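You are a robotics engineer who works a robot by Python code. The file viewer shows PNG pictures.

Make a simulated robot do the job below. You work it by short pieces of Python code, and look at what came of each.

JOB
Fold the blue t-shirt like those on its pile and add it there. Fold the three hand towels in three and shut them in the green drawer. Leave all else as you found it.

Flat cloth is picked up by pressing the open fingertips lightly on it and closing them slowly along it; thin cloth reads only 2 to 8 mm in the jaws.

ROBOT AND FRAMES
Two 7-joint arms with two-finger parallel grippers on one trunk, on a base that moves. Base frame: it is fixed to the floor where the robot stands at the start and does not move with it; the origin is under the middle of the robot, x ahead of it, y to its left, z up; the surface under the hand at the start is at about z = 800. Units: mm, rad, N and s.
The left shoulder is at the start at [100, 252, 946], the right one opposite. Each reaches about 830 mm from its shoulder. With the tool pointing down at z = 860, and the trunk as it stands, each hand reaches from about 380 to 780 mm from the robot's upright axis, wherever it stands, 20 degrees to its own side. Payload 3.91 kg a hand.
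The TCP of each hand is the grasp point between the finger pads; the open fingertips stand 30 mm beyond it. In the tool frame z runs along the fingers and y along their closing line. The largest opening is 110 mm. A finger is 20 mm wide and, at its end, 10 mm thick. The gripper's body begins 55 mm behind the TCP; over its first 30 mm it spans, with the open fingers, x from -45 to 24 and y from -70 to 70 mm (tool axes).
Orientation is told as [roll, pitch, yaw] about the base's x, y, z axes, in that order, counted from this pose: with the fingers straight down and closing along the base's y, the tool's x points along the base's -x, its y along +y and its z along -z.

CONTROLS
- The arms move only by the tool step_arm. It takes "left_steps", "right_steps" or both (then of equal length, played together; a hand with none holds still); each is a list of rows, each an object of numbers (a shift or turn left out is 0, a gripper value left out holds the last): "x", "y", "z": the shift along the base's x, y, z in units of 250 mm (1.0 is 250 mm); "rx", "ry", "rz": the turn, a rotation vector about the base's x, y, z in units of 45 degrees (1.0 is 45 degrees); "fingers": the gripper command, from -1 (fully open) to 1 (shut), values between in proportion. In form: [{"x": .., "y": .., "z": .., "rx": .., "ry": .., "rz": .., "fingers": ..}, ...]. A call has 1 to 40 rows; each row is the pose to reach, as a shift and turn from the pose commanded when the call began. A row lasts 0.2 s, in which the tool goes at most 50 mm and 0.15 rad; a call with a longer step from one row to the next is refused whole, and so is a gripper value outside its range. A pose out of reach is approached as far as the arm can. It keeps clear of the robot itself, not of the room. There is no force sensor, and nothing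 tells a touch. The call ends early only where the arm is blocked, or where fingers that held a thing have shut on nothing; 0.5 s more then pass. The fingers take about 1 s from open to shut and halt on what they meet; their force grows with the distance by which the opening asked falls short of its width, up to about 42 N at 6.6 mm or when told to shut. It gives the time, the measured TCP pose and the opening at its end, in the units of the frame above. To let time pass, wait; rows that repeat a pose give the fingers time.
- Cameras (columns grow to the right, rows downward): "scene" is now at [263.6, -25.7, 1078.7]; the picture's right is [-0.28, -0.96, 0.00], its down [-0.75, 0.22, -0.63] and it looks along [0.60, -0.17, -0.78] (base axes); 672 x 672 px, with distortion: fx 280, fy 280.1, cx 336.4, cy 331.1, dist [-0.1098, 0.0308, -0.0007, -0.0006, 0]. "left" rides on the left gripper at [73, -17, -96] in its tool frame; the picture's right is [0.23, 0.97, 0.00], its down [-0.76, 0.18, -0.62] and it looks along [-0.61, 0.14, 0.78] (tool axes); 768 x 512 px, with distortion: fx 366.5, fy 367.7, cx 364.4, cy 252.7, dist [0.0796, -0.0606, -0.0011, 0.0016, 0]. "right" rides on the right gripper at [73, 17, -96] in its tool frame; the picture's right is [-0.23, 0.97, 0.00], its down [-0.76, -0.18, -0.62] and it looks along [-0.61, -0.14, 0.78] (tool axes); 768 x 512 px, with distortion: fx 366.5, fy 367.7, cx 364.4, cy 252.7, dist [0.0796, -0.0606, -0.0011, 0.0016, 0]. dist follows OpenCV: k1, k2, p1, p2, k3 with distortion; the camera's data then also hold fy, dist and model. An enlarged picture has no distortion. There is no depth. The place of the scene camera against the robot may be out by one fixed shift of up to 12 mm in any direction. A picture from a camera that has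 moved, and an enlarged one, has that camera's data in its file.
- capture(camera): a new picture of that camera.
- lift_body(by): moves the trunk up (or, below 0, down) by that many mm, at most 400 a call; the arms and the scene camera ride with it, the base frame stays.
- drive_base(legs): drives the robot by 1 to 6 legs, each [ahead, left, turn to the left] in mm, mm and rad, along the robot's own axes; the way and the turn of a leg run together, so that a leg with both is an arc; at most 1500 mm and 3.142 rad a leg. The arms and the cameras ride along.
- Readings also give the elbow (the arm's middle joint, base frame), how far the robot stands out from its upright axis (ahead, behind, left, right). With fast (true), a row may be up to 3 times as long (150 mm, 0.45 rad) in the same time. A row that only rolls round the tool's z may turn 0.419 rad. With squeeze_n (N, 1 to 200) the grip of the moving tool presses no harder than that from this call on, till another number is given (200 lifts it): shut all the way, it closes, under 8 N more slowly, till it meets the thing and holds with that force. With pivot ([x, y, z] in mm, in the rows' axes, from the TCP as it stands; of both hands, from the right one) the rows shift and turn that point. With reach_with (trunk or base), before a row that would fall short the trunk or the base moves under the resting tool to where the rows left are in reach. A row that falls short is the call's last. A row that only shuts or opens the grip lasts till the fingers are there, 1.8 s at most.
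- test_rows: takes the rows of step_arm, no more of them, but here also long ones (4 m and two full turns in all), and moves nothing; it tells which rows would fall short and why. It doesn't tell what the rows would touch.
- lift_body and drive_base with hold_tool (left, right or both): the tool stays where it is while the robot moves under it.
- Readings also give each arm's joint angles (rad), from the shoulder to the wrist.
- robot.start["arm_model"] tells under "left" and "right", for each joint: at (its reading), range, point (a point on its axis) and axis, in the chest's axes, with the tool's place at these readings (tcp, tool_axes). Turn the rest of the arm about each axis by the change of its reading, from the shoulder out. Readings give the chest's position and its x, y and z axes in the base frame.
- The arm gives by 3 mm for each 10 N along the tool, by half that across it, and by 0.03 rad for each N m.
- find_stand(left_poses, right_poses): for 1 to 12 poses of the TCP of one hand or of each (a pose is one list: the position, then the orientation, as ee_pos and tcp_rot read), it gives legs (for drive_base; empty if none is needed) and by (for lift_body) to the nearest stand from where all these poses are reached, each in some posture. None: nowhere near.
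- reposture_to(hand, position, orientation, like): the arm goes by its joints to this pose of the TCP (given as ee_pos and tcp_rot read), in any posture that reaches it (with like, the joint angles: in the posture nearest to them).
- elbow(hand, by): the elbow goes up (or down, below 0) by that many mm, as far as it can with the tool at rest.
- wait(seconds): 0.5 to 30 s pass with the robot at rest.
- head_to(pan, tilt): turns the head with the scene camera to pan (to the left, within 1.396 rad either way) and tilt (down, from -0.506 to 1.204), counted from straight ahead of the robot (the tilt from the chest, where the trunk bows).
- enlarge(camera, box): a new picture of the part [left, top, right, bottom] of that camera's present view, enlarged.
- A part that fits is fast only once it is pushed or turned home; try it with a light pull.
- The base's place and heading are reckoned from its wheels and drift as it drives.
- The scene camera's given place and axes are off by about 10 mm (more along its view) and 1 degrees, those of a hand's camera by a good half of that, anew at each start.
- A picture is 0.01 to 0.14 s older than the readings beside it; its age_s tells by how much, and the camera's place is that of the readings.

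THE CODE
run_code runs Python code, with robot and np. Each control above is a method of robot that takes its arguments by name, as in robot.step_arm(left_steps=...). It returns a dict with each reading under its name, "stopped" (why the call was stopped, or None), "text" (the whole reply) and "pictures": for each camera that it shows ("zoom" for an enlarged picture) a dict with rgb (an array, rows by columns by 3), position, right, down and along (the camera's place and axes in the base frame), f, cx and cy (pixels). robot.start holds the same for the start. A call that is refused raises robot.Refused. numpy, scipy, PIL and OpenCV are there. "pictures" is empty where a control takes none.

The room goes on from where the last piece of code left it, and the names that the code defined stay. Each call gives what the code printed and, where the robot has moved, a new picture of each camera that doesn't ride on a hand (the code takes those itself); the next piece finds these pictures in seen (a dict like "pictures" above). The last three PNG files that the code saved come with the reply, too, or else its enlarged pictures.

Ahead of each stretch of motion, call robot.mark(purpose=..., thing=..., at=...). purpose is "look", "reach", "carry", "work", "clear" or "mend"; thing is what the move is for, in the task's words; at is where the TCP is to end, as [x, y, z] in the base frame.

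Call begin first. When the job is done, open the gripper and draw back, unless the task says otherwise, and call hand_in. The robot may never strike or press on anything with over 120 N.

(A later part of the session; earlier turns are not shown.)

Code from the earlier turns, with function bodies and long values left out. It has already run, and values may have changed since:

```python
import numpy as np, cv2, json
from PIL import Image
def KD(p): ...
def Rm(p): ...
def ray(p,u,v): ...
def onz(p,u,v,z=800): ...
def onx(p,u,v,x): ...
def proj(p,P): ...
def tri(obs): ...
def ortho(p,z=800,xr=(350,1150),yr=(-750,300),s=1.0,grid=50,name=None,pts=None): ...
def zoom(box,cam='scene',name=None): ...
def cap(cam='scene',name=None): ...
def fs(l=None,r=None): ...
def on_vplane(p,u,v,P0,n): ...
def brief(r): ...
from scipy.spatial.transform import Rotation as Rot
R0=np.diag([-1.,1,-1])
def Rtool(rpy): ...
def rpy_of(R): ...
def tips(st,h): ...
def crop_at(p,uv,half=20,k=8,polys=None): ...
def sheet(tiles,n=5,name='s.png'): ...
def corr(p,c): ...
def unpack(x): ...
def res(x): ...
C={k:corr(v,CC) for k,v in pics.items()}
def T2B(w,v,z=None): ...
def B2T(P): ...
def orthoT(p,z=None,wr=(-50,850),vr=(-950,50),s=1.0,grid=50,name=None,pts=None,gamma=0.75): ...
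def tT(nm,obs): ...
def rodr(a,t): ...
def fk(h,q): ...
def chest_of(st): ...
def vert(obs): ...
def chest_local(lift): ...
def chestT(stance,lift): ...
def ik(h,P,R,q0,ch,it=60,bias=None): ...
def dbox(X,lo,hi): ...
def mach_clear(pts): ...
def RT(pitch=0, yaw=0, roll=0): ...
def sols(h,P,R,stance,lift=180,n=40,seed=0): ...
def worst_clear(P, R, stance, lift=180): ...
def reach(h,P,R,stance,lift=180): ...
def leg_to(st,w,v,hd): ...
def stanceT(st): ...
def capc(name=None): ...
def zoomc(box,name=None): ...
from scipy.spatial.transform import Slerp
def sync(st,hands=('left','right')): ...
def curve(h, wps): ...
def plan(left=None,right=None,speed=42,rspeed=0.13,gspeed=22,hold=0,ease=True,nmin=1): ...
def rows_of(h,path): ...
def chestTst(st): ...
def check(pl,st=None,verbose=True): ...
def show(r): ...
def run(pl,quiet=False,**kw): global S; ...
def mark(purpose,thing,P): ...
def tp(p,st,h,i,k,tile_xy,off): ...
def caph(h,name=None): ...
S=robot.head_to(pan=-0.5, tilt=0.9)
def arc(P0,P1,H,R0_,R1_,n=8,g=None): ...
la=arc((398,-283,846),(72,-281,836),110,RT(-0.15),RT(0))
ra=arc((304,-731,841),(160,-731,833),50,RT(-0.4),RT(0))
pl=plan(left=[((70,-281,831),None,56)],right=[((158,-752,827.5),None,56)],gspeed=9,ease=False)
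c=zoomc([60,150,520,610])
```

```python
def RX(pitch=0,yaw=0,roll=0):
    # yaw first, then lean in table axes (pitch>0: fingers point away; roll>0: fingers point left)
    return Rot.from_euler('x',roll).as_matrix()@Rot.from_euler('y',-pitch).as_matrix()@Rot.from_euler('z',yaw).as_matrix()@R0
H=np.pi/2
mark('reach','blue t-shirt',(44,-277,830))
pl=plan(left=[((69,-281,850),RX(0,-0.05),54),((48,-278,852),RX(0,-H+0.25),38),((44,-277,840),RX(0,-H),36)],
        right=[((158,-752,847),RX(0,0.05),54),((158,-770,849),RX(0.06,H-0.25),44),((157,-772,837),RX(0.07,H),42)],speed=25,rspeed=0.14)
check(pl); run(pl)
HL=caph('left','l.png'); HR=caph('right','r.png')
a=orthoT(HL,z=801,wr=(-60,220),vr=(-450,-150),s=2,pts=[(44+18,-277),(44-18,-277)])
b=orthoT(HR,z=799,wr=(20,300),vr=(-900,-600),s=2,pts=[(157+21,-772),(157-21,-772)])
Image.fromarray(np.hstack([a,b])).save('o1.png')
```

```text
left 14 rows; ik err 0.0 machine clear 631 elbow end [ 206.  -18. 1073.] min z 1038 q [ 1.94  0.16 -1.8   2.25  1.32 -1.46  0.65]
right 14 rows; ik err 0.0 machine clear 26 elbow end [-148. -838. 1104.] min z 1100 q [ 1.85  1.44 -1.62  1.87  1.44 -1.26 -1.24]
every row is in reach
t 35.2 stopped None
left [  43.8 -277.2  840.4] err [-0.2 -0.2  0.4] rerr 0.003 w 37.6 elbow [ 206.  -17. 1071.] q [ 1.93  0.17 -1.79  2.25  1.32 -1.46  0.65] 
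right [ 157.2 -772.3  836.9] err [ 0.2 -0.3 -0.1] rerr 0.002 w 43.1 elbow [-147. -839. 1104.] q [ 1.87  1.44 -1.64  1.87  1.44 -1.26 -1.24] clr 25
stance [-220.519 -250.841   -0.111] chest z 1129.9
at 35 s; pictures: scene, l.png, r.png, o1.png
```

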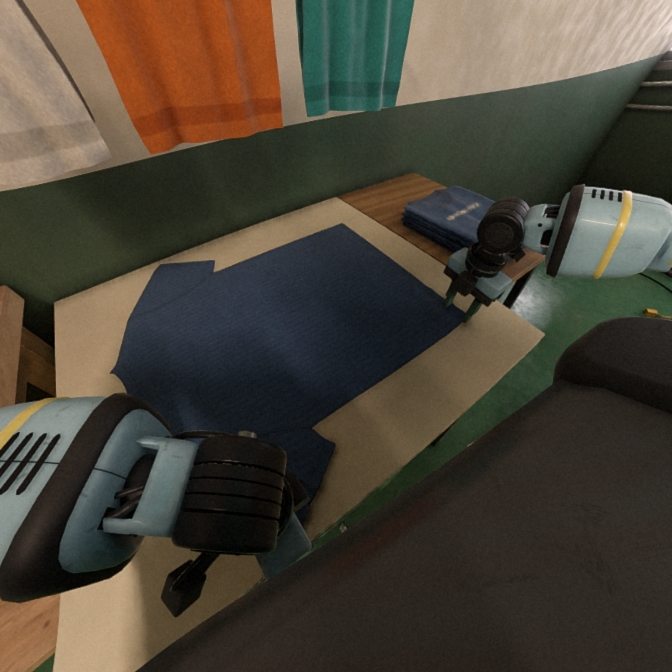

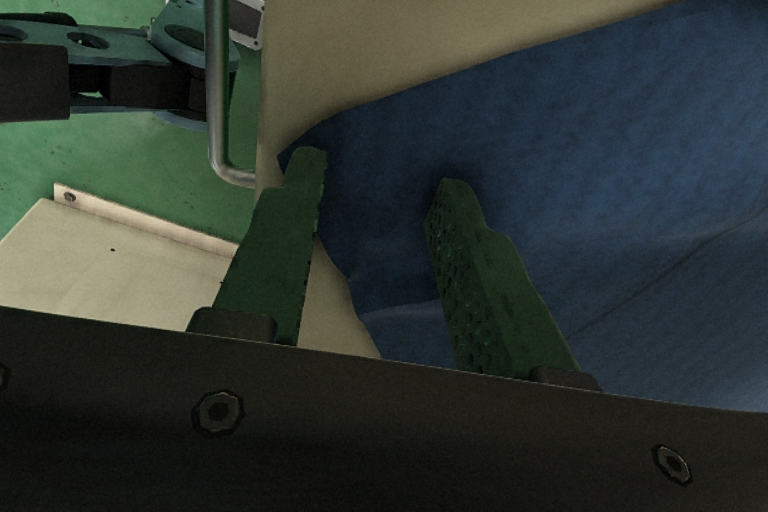

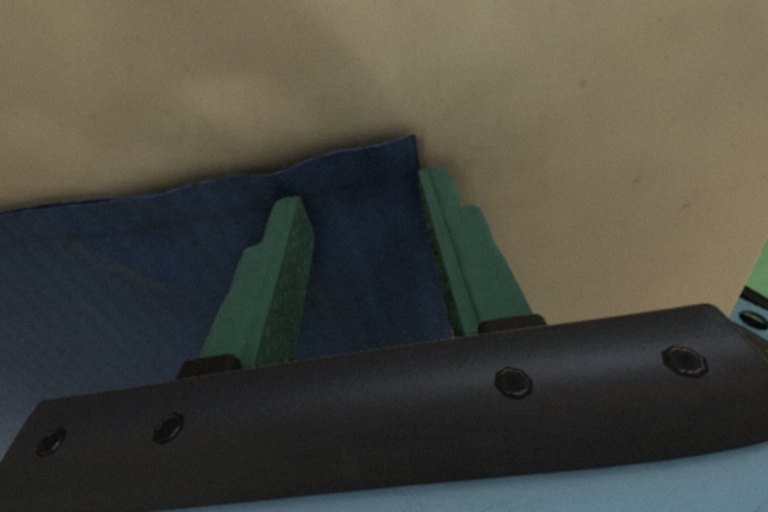

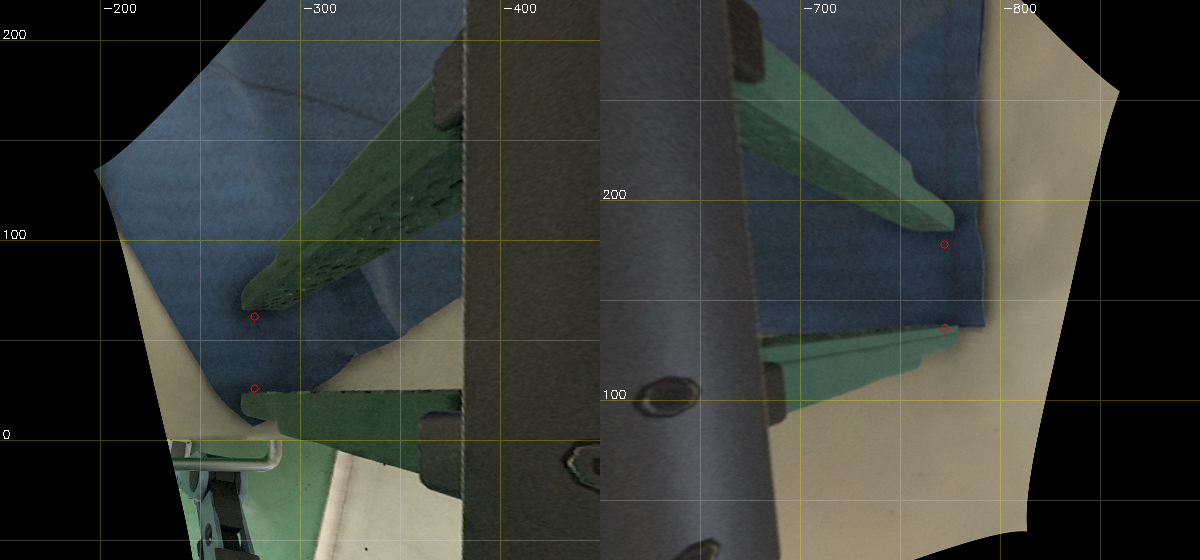

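```python
pl=plan(left=[((43,-277,829.5),)],right=[((154,-771,825.5),)],speed=8,hold=1)
run(pl)
pl=plan(left=[(None,None,0)],right=[(None,None,0)],gspeed=6.5,ease=False,hold=1)
run(pl)
HL=caph('left','l.png'); HR=caph('right','r.png')
c=zoomc([60,150,520,610]); orthoT(c,z=801,name='o1.png',s=1.1);
```

```text
t 36.0 stopped None
left [  42.9 -277.4  832.7] err [-0.1 -0.4  3.2] rerr 0.003 w 34.6 elbow [ 205.  -17. 1065.] q [ 1.92  0.16 -1.81  2.24  1.3  -1.46  0.65] 
right [ 154.2 -770.8  829. ] err [0.2 0.2 3.5] rerr 0.002 w 40.0 elbow [-147. -839. 1103.] q [ 1.85  1.44 -1.65  1.87  1.43 -1.24 -1.23] clr 26
stance [-220.519 -250.841   -0.111] chest z 1130.1
t 43.8 stopped None
left [  42.6 -276.9  832.7] err [-0.4  0.1  3.2] rerr 0.005 w 5.0 elbow [ 205.  -17. 1065.] q [ 1.92  0.17 -1.81  2.24  1.29 -1.46  0.65] 
right [ 154.6 -770.5  828.5] err [0.6 0.5 3. ] rerr 0.003 w 6.1 elbow [-147. -839. 1103.] q [ 1.85  1.44 -1.65  1.87  1.43 -1.23 -1.23] clr 26
stance [-220.619 -250.831   -0.111] chest z 1130.0
at 44 s; pictures: scene, l.png, r.png, o1.png
```

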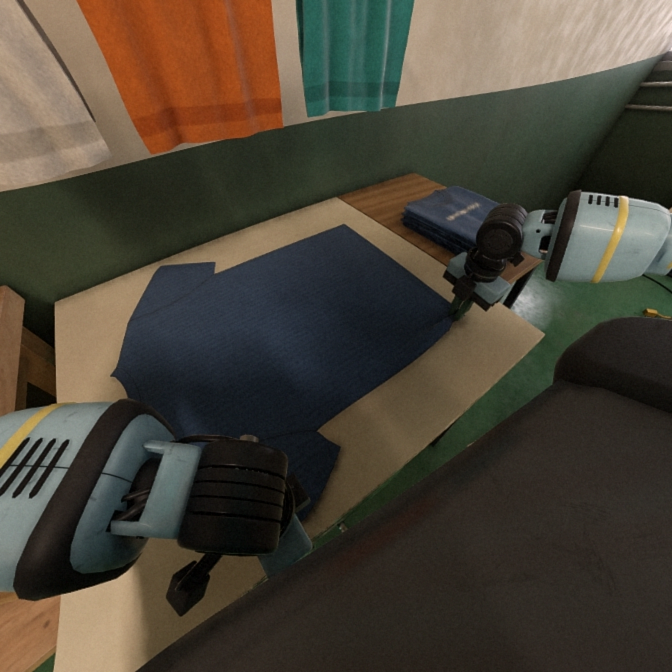

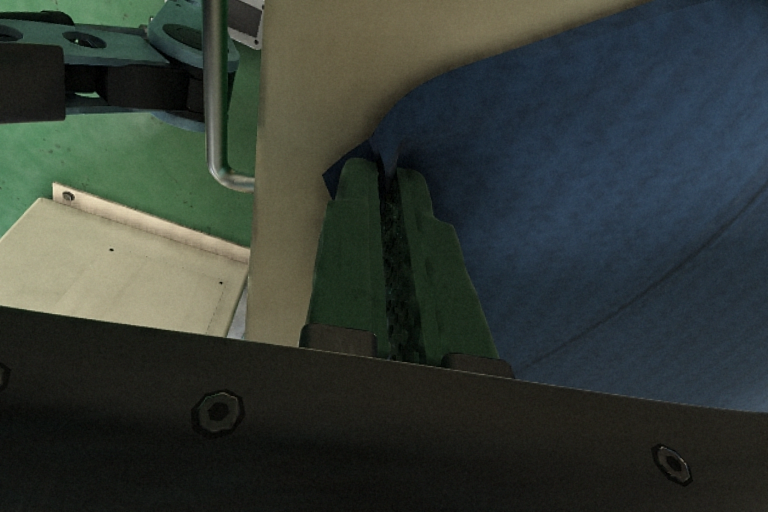

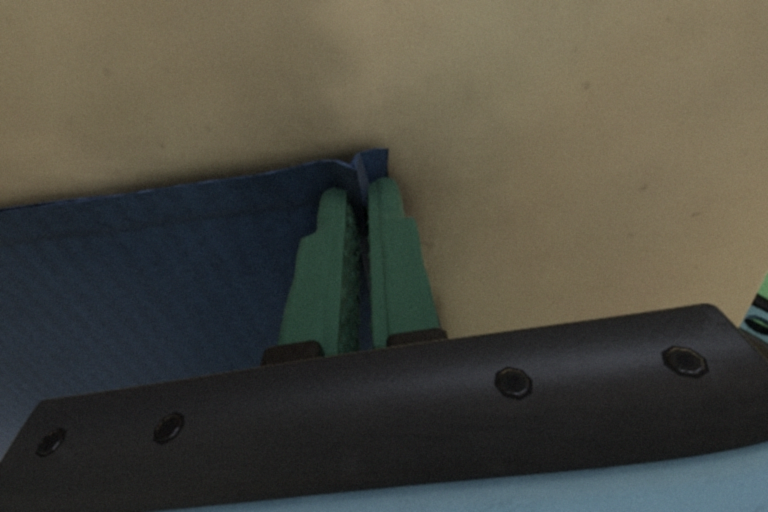

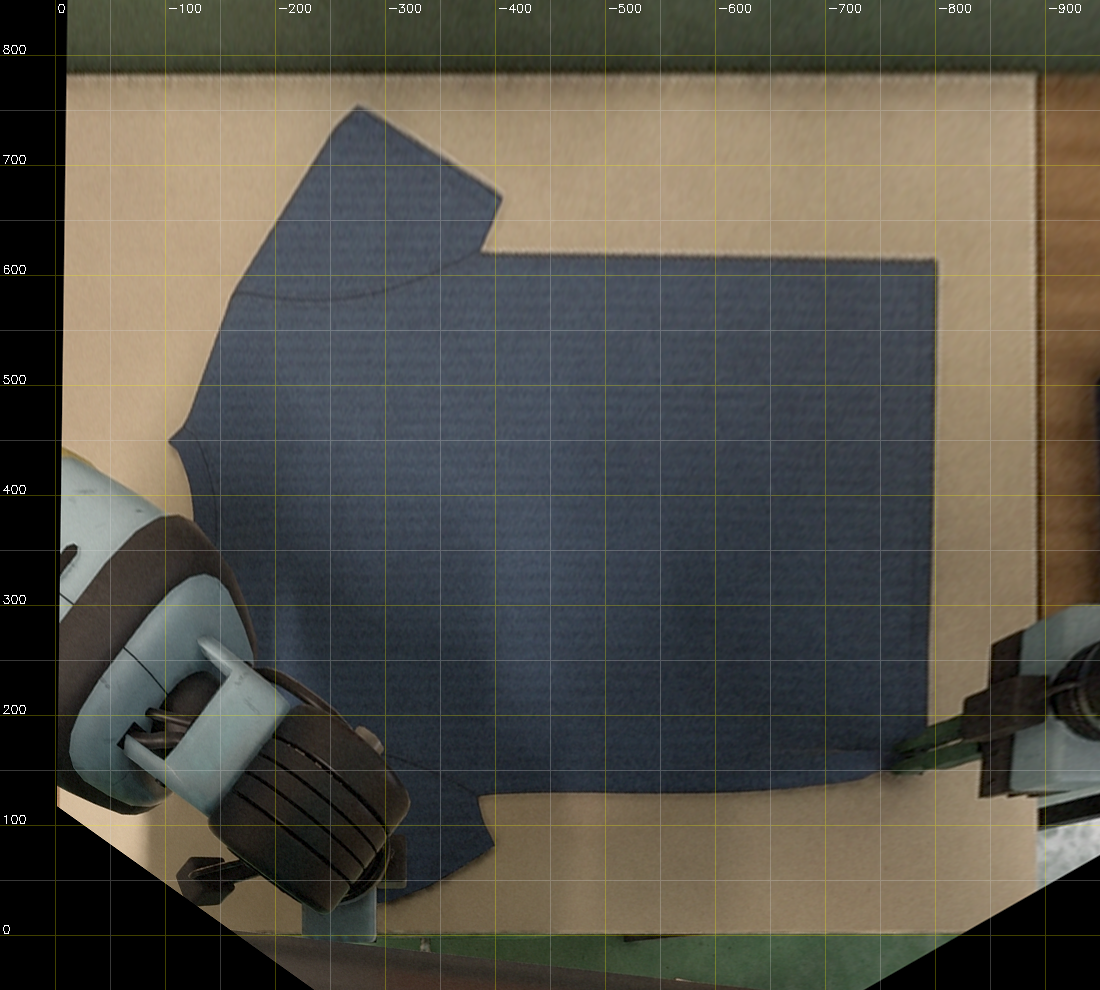

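```python
def tiparc(T0,T1,Hh,Ra,Rb,n=8,g=None):
    return [(P-30*R[:,2],R,gg) for P,R,gg in arc(T0,T1,Hh,Ra,Rb,n,g)]
def tip2(T,R,g=None): return (np.array(T,float)-30*R[:,2],R,g)
pl=plan(left=tiparc((43,-277,803),(400,-279,815),130,RX(0,-H),RX(-0.1,-H)),right=tiparc((156,-771,799),(280,-771,809),52,RX(0.07,H),RX(-0.4,H)),speed=30)
check(pl)
mark('work','blue t-shirt',(403,-279,845))
run(pl)
HR=caph('right','r.png')
c=zoomc([60,150,520,610],'z.png'); orthoT(c,z=803,name='o1.png',s=1.1);
```

```text
left 18 rows; ik err 0.0 machine clear 632 elbow end [ 200.  -69. 1076.] min z 1071 q [ 1.93  0.01 -1.62  0.75  1.6  -1.51 -0.72]
right 18 rows; ik err 0.0 machine clear 27 elbow end [  67. -725. 1075.] min z 1075 q [ 1.9   0.69 -1.65  0.75  1.6  -1.76 -1.62]
every row is in reach
t 47.9 stopped None
left [ 402.1 -279.1  845.4] err [-0.9 -0.1  0.5] rerr 0.007 w 4.7 elbow [ 202.  -65. 1076.] q [ 1.94  0.02 -1.63  0.78  1.6  -1.5  -0.71] 
right [ 291.2 -770.3  837.2] err [-0.5  0.7  0.6] rerr 0.003 w 5.6 elbow [  65. -729. 1075.] q [ 1.91  0.71 -1.65  0.78  1.6  -1.76 -1.61] clr 243
stance [-220.619 -250.831   -0.111] chest z 1128.5
at 48 s; pictures: scene, r.png, z.png, o1.png
```

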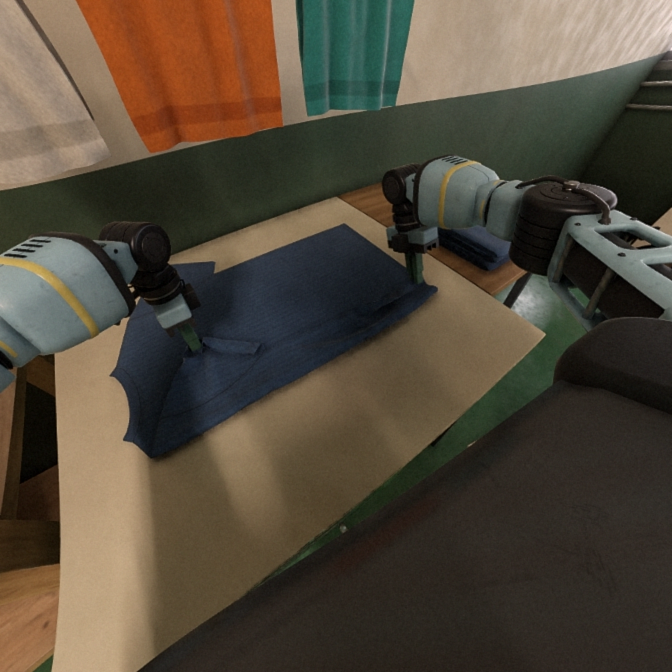

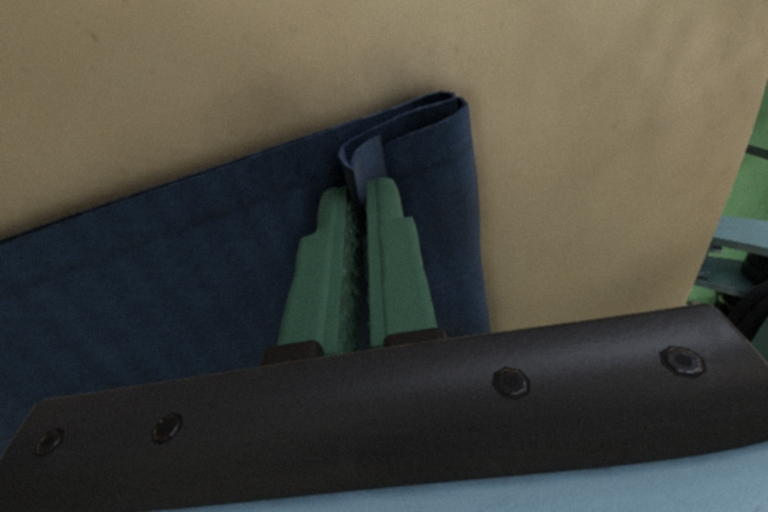

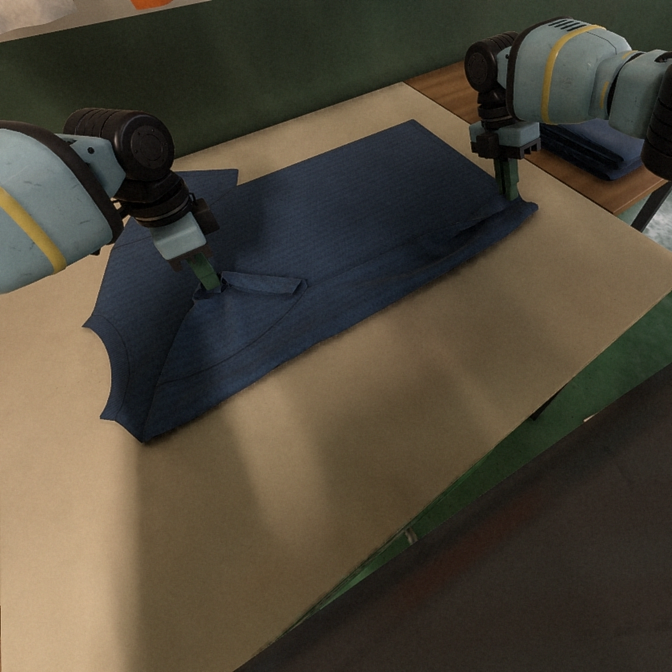

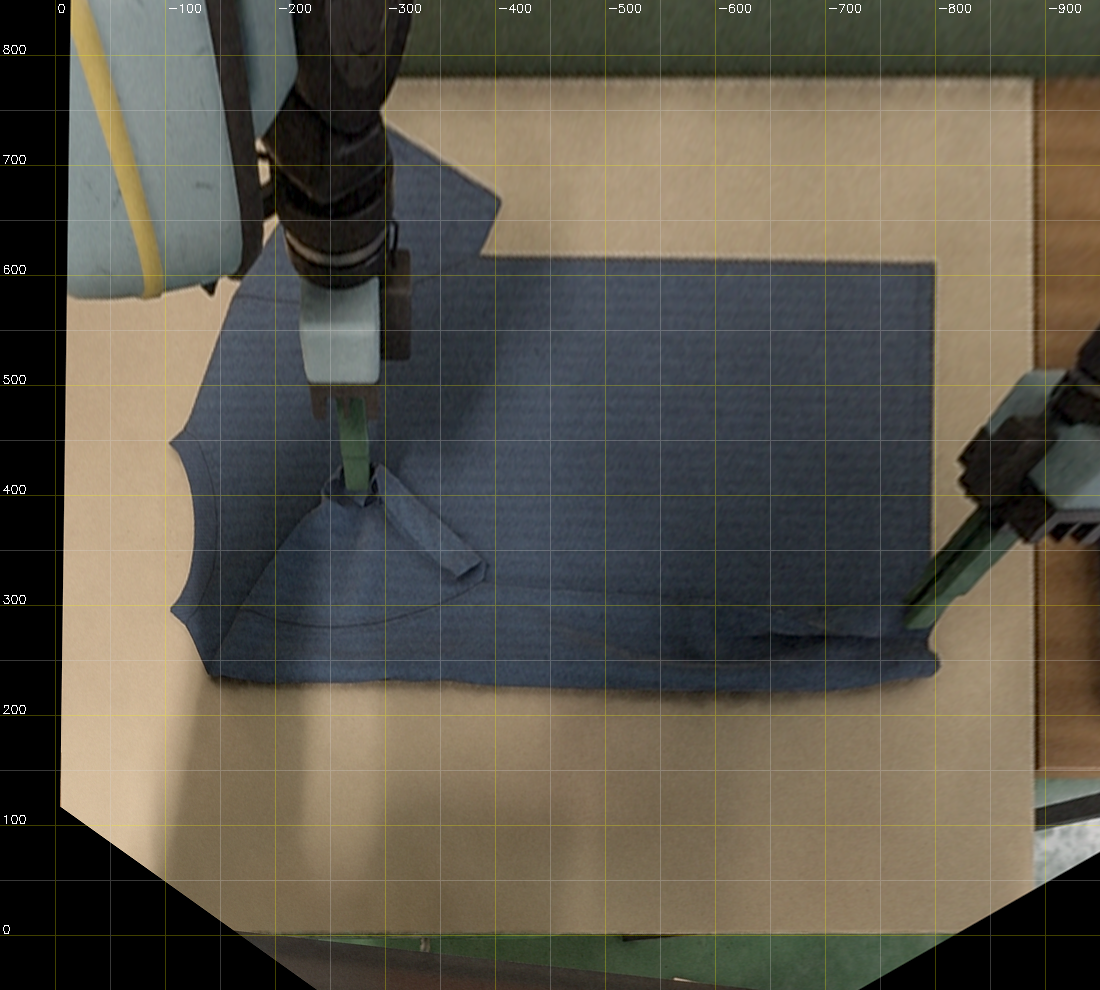

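```python
mark('clear','blue t-shirt',(420,-279,880))
pl=plan(left=[tip2((411,-279,815),RX(-0.1,-H),24),tip2((428,-279,818),RX(-0.03,-H),28),tip2((425,-275,850),RX(0,-H),32)],
        right=[tip2((291,-771,810),RX(-0.4,H),24),tip2((315,-771,812),RX(-0.3,H),28),tip2((322,-765,845),RX(-0.2,H),32)],speed=14,gspeed=10)
check(pl); run(pl)
HL=caph('left','l.png');HR=caph('right','r.png')
c=zoomc([60,150,520,610]); orthoT(c,z=803,name='o1.png',s=1.1);
```

```text
left 8 rows; ik err 0.0 machine clear 831 elbow end [ 205.  -60. 1097.] min z 1076 q [ 2.    0.04 -1.63  0.8   1.57 -1.48 -0.7 ]
right 8 rows; ik err 0.0 machine clear 236 elbow end [  60. -737. 1095.] min z 1073 q [ 1.98  0.74 -1.61  0.86  1.59 -1.66 -1.56]
every row is in reach
t 50.6 stopped None
left [ 424.8 -274.5  880.5] err [-0.2  0.5  0.5] rerr 0.006 w 30.4 elbow [ 205.  -61. 1095.] q [ 1.99  0.04 -1.61  0.79  1.56 -1.49 -0.71] 
right [ 327.7 -764.7  874.7] err [-0.3  0.3  0.3] rerr 0.006 w 33.0 elbow [  59. -738. 1098.] q [ 1.99  0.74 -1.64  0.87  1.6  -1.64 -1.56] clr 235
stance [-220.619 -250.831   -0.111] chest z 1129.4
at 51 s; pictures: scene, l.png, r.png, o1.png
```

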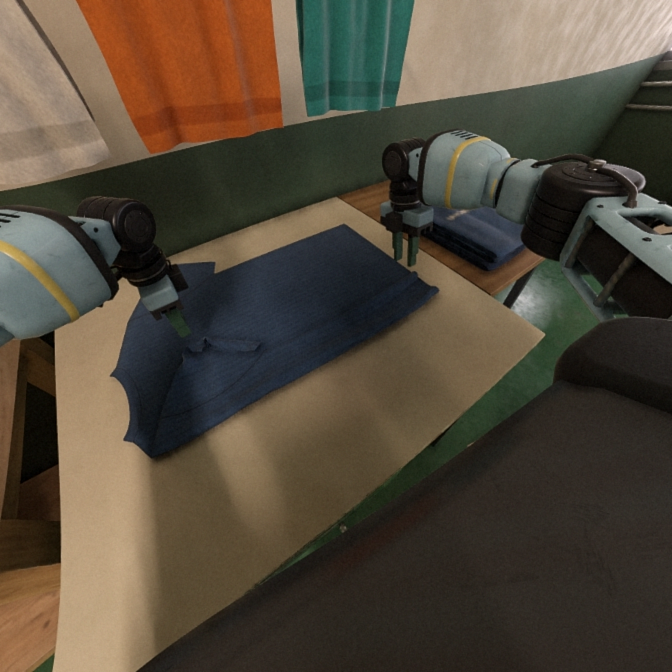

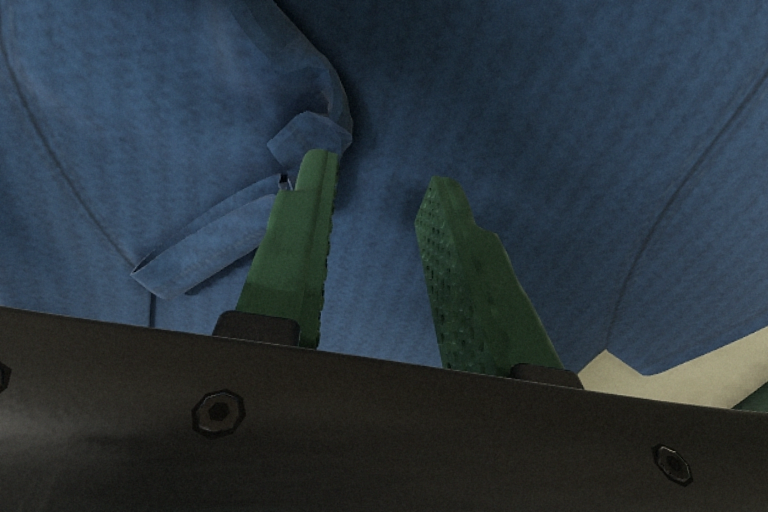

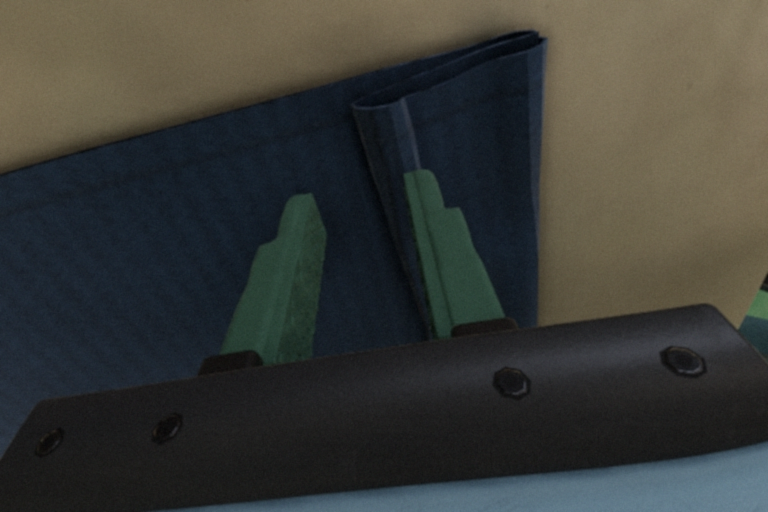

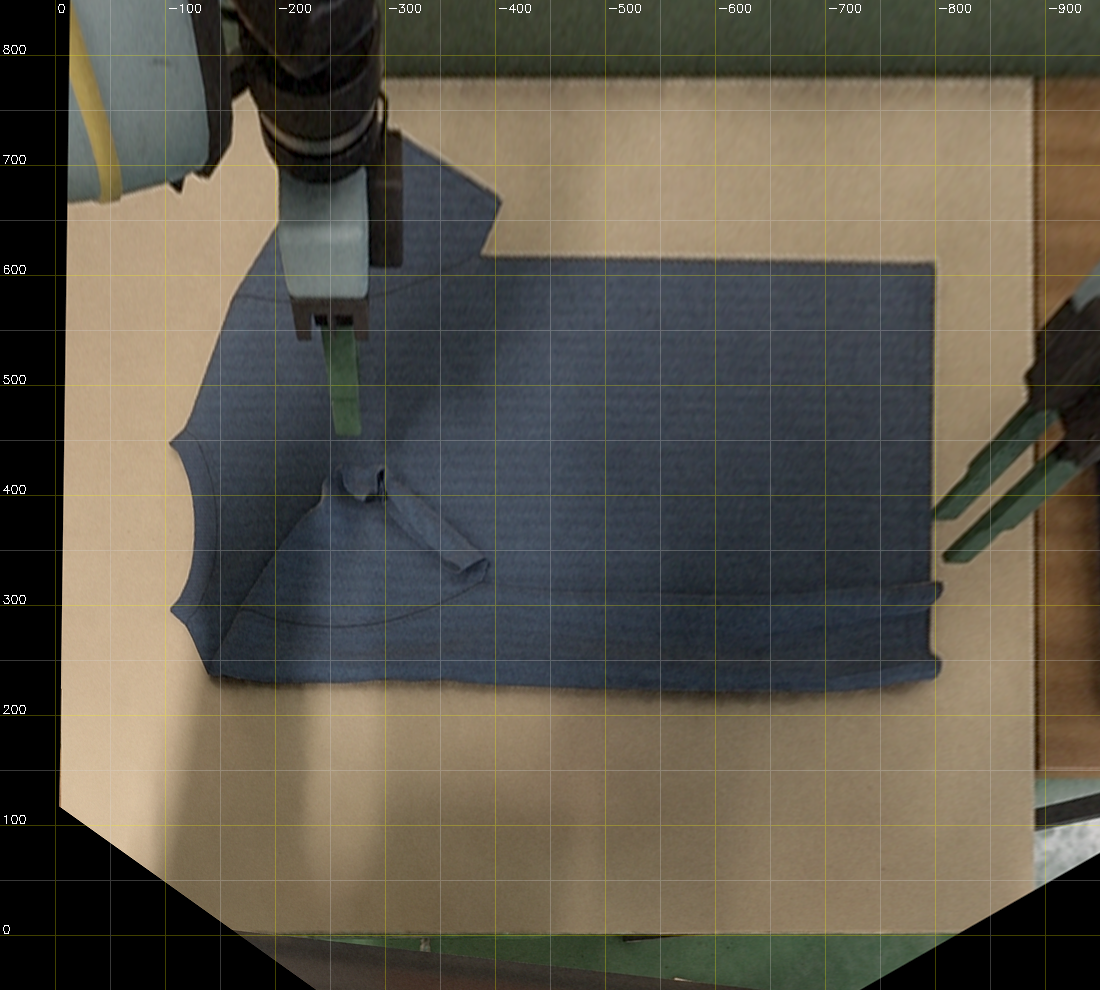

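```python
mark('reach','blue t-shirt',(266,-205,833))
pl=plan(left=[((300,-220,872),RX(0,-H),32),((268,-205,850),),((266,-205,833),)],right=[((280,-690,868),RX(0,H),32),((258,-668,846),),((256,-668,829),)],speed=32,hold=1)
check(pl); run(pl)
pl=plan(left=[((88,-180,833),)],right=[((82,-643,829),)],speed=22)
check(pl)
```

```text
left 9 rows; ik err 0.0 machine clear 794 elbow end [ 193.   90. 1076.] min z 1076 q [ 1.93  0.49 -1.7   1.79  1.42 -1.41 -0.15]
right 9 rows; ik err 0.0 machine clear 144 elbow end [ -17. -796. 1086.] min z 1086 q [ 1.91  1.03 -1.66  1.66  1.47 -1.36 -1.03]
every row is in reach
t 53.3 stopped None
left [ 265.8 -204.9  833.5] err [-0.2  0.1  0.5] rerr 0.004 w 30.4 elbow [ 193.   90. 1080.] q [ 1.95  0.49 -1.71  1.79  1.43 -1.4  -0.14] 
right [ 256.4 -667.5  830.6] err [0.4 0.5 1.6] rerr 0.003 w 32.9 elbow [ -15. -796. 1087.] q [ 1.91  1.02 -1.66  1.66  1.47 -1.36 -1.03] clr 145
stance [-220.519 -250.841   -0.111] chest z 1129.3
left 10 rows; ik err 0.0 machine clear 737 elbow end [ 184.  111. 1064.] min z 1064 q [ 1.9   0.55 -1.79  2.39  1.25 -1.47  0.41]
right 10 rows; ik err 0.0 machine clear 28 elbow end [-143. -838. 1100.] min z 1087 q [ 1.86  1.43 -1.72  2.32  1.3  -1.33 -0.76]
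every row is in reach
at 53 s; pictures: scene
```

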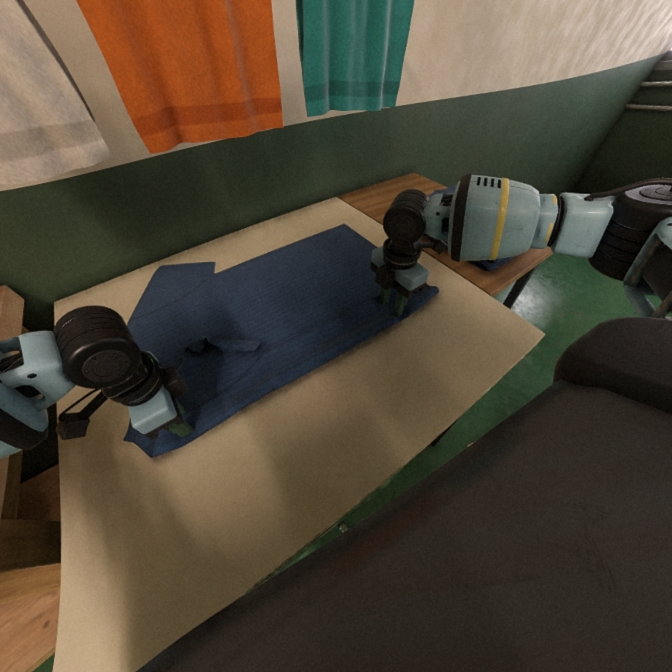

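```python
mark('work','blue t-shirt',(88,-180,832))
pl=plan(left=[((265,-205,830.7),),((216,-198,831),)],right=[((255,-668,828),),((207,-661,828),)],speed=16)
run(pl)
c=zoomc([60,150,520,610]); orthoT(c,z=803,name='o1.png',s=1.1);
```

```text
t 55.2 stopped None
left [ 216.7 -197.5  833.3] err [0.7 0.5 2.3] rerr 0.004 w 30.3 elbow [ 189.  106. 1080.] q [ 1.95  0.54 -1.74  1.98  1.38 -1.4   0.  ] 
right [ 207.8 -660.   830.5] err [0.8 1.  2.5] rerr 0.007 w 32.4 elbow [ -52. -813. 1088.] q [ 1.89  1.14 -1.66  1.87  1.42 -1.36 -0.93] clr 106
stance [-220.619 -250.831   -0.111] chest z 1129.1
at 55 s; pictures: scene, o1.png
```

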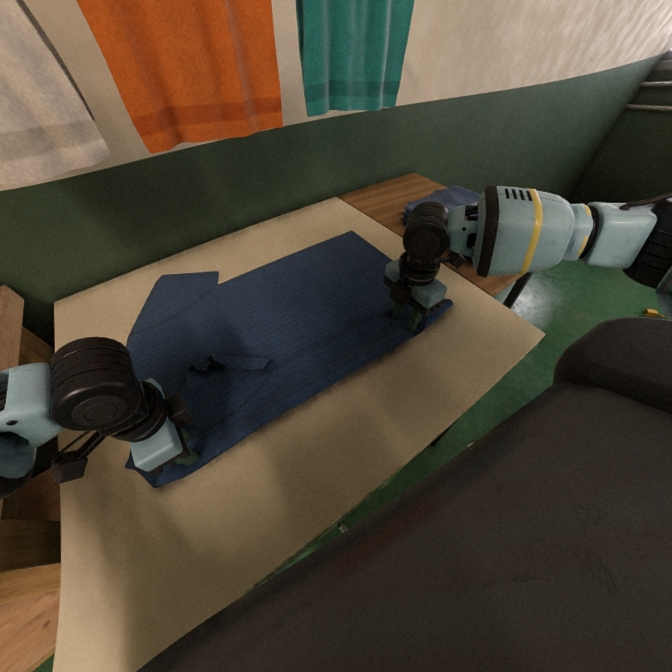

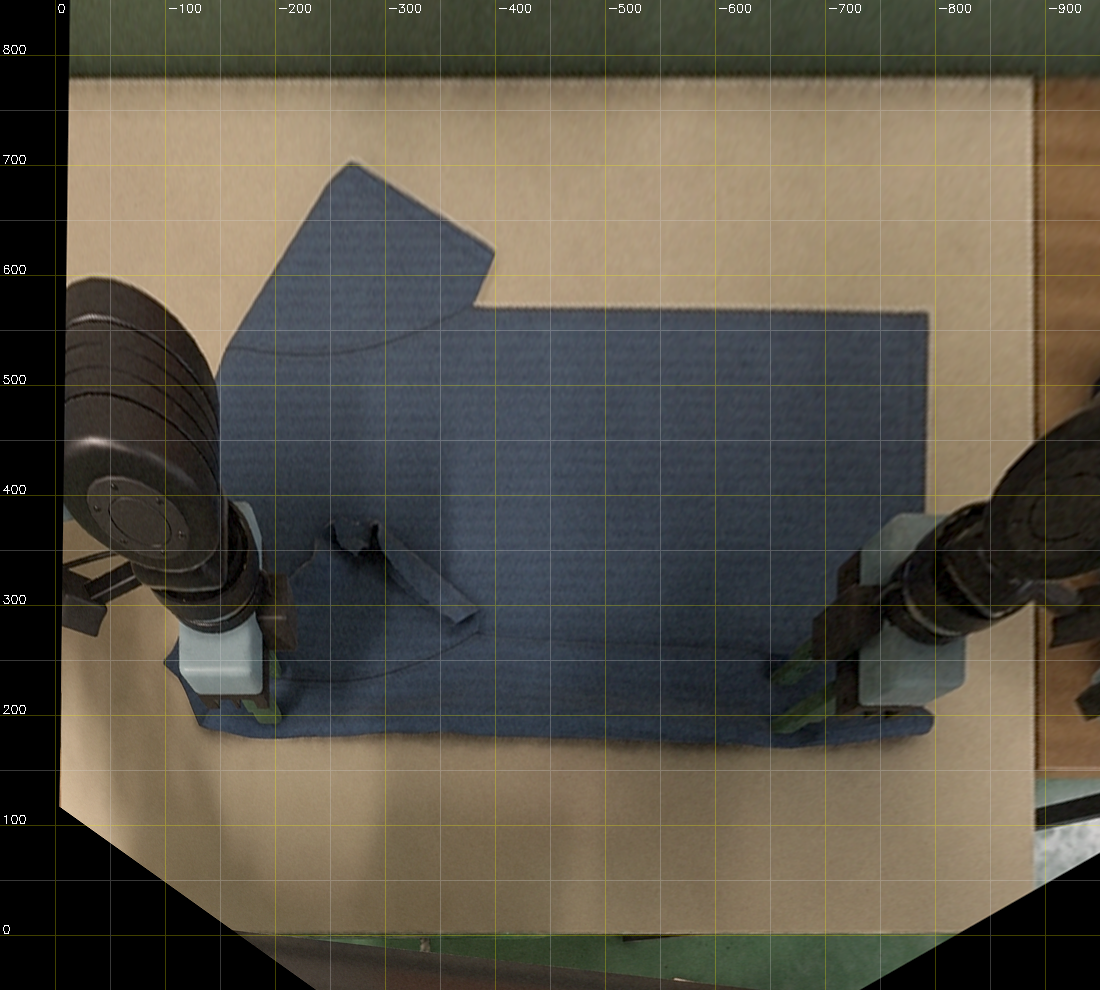

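```python
pl=plan(left=[((82,-180,831.3),)],right=[((77,-643,828),)],speed=24)
check(pl); run(pl)
mark('reach','blue t-shirt',(525,-250,830))
pl=plan(left=[((84,-180,858),),((250,-170,880),),((430,-170,872),None,36)],right=[((79,-643,856),),((230,-650,880),),((345,-660,872),None,40)],speed=45)
check(pl); run(pl)
c=zoomc([60,190,520,650]); orthoT(c,z=801,name='o1.png',s=1.1);
print('leg foot',[B2T(onz(C['dr1'],*uv,z=0)).round() for uv in [(283,580),(306,566)]],'right leg',B2T(onz(C['hi0'],419,472,z=0)).round())
tT('handle L',[('dr1',320,369),('start',278,407)]); tT('handle R',[('dr1',481,256),('start',379,373)])
tT('drawer TL',[('dr1',90,412),('start',156,394)]); tT('drawer BL',[('dr1',143,452),('start',191,425)])
```

```text
left 8 rows; ik err 0.0 machine clear 735 elbow end [ 184.  108. 1063.] min z 1063 q [ 1.9   0.55 -1.8   2.4   1.24 -1.47  0.43]
right 8 rows; ik err 0.0 machine clear 26 elbow end [-148. -839. 1099.] min z 1088 q [ 1.83  1.44 -1.71  2.33  1.29 -1.33 -0.76]
every row is in reach
t 57.3 stopped None
left [  83.4 -180.2  834. ] err [ 1.4 -0.2  2.7] rerr 0.004 w 30.3 elbow [ 184.  109. 1062.] q [ 1.89  0.55 -1.79  2.4   1.24 -1.48  0.43] 
right [  78.4 -642.6  831.7] err [1.4 0.4 3.7] rerr 0.006 w 32.3 elbow [-148. -838. 1098.] q [ 1.8   1.44 -1.66  2.33  1.3  -1.34 -0.75] clr 26
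stance [-220.519 -250.841   -0.111] chest z 1129.4
left 12 rows; ik err 0.0 machine clear 735 elbow end [ 206.   39. 1097.] min z 1071 q [ 2.    0.34 -1.64  1.07  1.56 -1.46 -0.72]
right 12 rows; ik err 0.0 machine clear 24 elbow end [  50. -746. 1090.] min z 1090 q [ 1.94  0.78 -1.55  1.27  1.51 -1.49 -1.19]
every row is in reach
t 60.3 stopped None
left [ 429.3 -170.3  871.8] err [-0.7 -0.3 -0.2] rerr 0.004 w 36.4 elbow [ 205.   39. 1095.] q [ 1.99  0.34 -1.63  1.07  1.55 -1.47 -0.73] 
right [ 344.4 -659.5  871.5] err [-0.6  0.5 -0.5] rerr 0.003 w 39.5 elbow [  50. -747. 1093.] q [ 1.96  0.78 -1.58  1.28  1.52 -1.48 -1.18] clr 224
stance [-220.619 -250.831   -0.111] chest z 1129.8
leg foot [array([28., -2.,  0.]), array([ 22., -34.,   0.])] right leg [  28. -873.    0.]
handle L [ -47. -183.  720.] [0.3 0.3]
handle R [ -47. -332.  714.] [1.6 1.6]
drawer TL [ -3. -50. 772.] [0.2 0.2]
drawer BL [  9. -42. 650.] [0.3 0.3]
at 60 s; pictures: scene, o1.png
```

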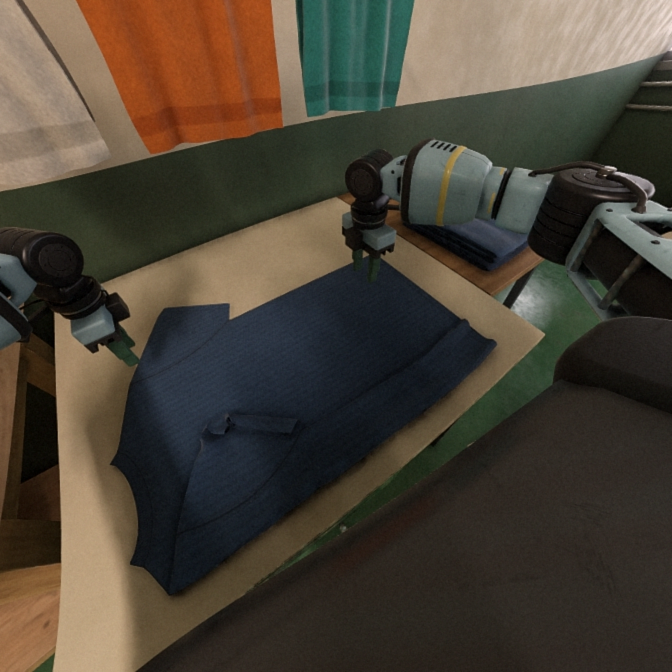

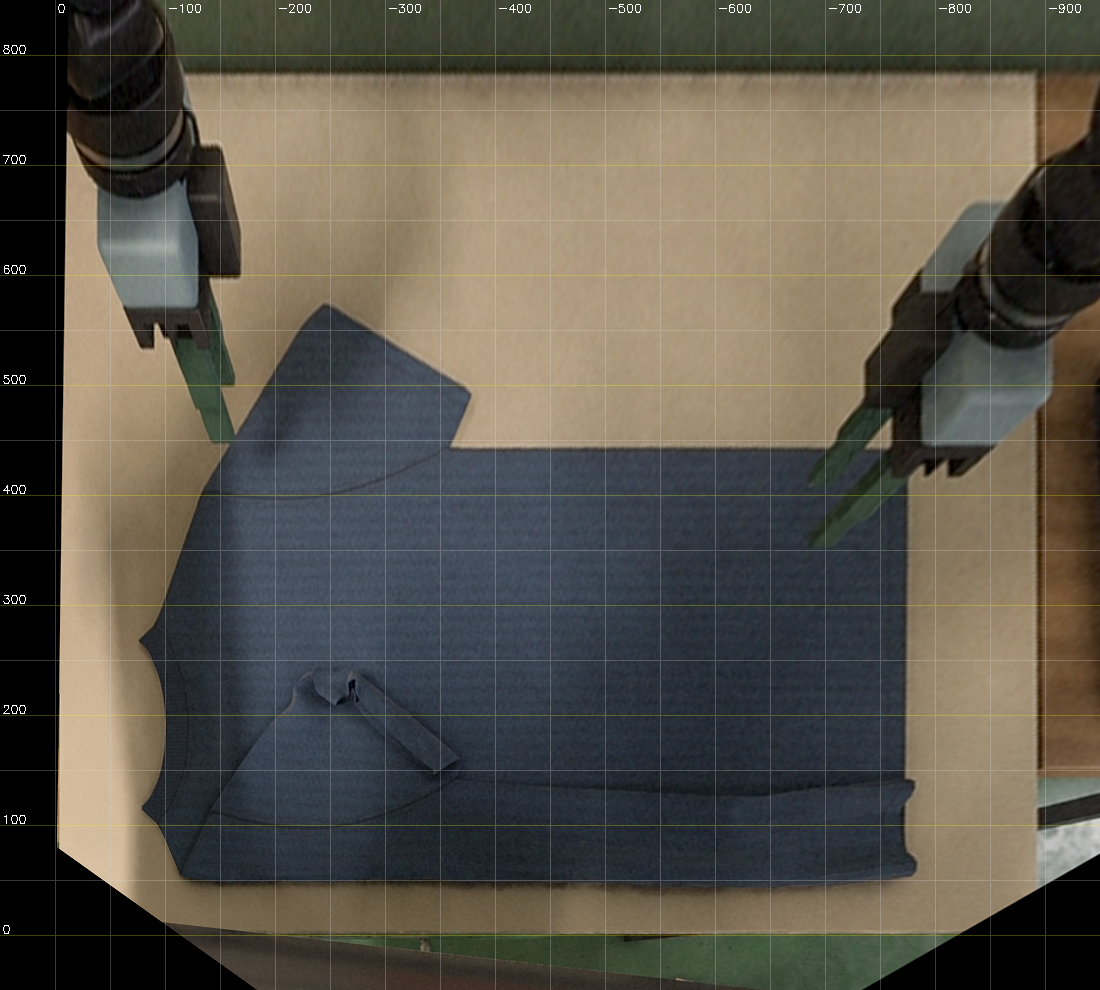

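```python
pl=plan(left=[((447,-150,848),RX(0,-H+0.09))],right=[((392,-650,850),RX(0,H+0.09))],speed=30)
check(pl); run(pl,quiet=True)
def drive(w,v,hd,**kw):
    global S
    S=robot.drive_base(legs=[leg_to(S,w,v,hd)],**kw)
    if S['stopped']: print(S['text'])
    sync(S); show(S)
drive(-165,-295,-0.2)
c=zoomc([60,190,520,650]); orthoT(c,z=801,name='o1.png',s=1.1);
HL=caph('left','l.png')
```

```text
left 2 rows; ik err 0.0 machine clear 831 elbow end [ 205.   36. 1083.] min z 1083 q [ 1.95  0.33 -1.64  0.96  1.54 -1.43 -0.73]
right 2 rows; ik err 0.0 machine clear 249 elbow end [  90. -699. 1081.] min z 1081 q [ 1.93  0.59 -1.58  0.96  1.53 -1.44 -1.4 ]
every row is in reach
t 62.7 stopped None
left [ 507.5 -252.4  848.3] err [0. 0. 0.] rerr 0.0 w 36.4 elbow [ 282.  -46. 1082.] q [ 1.95  0.32 -1.63  0.96  1.54 -1.44 -0.73] 
right [ 407.7 -745.6  850. ] err [0. 0. 0.] rerr 0.0 w 39.5 elbow [ 103. -768. 1079.] q [ 1.92  0.59 -1.56  0.96  1.51 -1.45 -1.4 ] clr 234
stance [-161.255 -295.39    -0.194] chest z 1129.8
at 63 s; pictures: scene, o1.png, l.png
```

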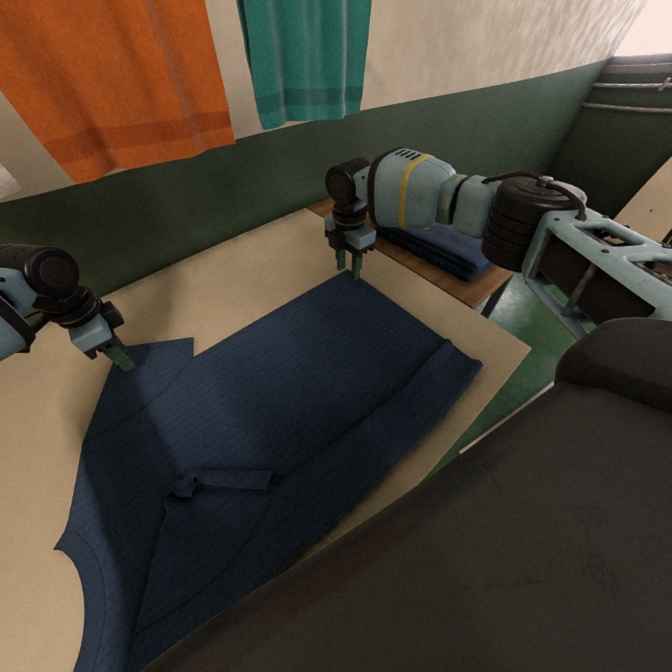

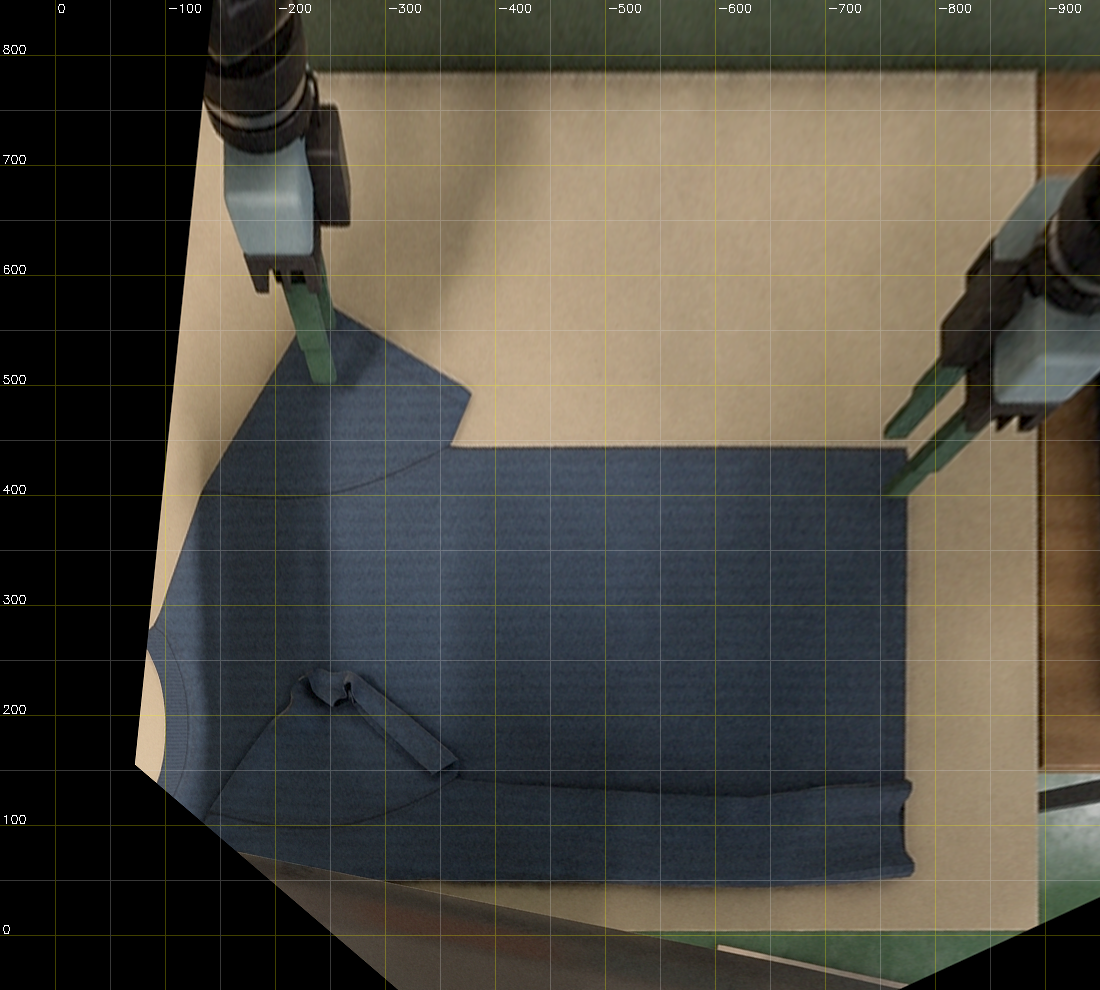

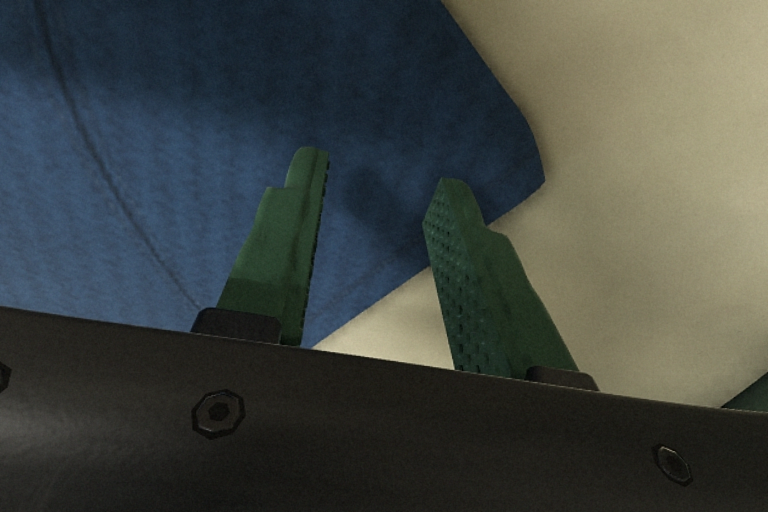

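```python
mark('reach','blue t-shirt',(535,-251,829))
pl=plan(left=[((531,-251,841),RX(0,-H)),((535,-251,828.5),)],right=[((426,-751,840),RX(-0.06,H)),((428,-752,825),)],speed=14,hold=1)
check(pl); run(pl)
HL=caph('left','l.png');HR=caph('right','r.png')
```

```text
left 6 rows; ik err 0.0 machine clear 795 elbow end [ 280.  -85. 1070.] min z 1070 q [ 1.91  0.21 -1.62  0.68  1.54 -1.41 -0.9 ]
right 6 rows; ik err 0.0 machine clear 240 elbow end [ 137. -714. 1066.] min z 1066 q [ 1.89  0.4  -1.57  0.57  1.54 -1.47 -1.6 ]
every row is in reach
t 64.4 stopped None
left [ 535.5 -251.5  828.6] err [ 0.5 -0.5  0.1] rerr 0.005 w 33.4 elbow [ 281.  -87. 1069.] q [ 1.91  0.2  -1.61  0.66  1.53 -1.42 -0.9 ] 
right [ 428.  -752.1  826.1] err [-0.  -0.1  1.1] rerr 0.004 w 39.6 elbow [ 137. -717. 1066.] q [ 1.89  0.41 -1.55  0.59  1.52 -1.47 -1.59] clr 265
stance [-160.966 -295.519   -0.194] chest z 1129.8
at 64 s; pictures: scene, l.png, r.png
```

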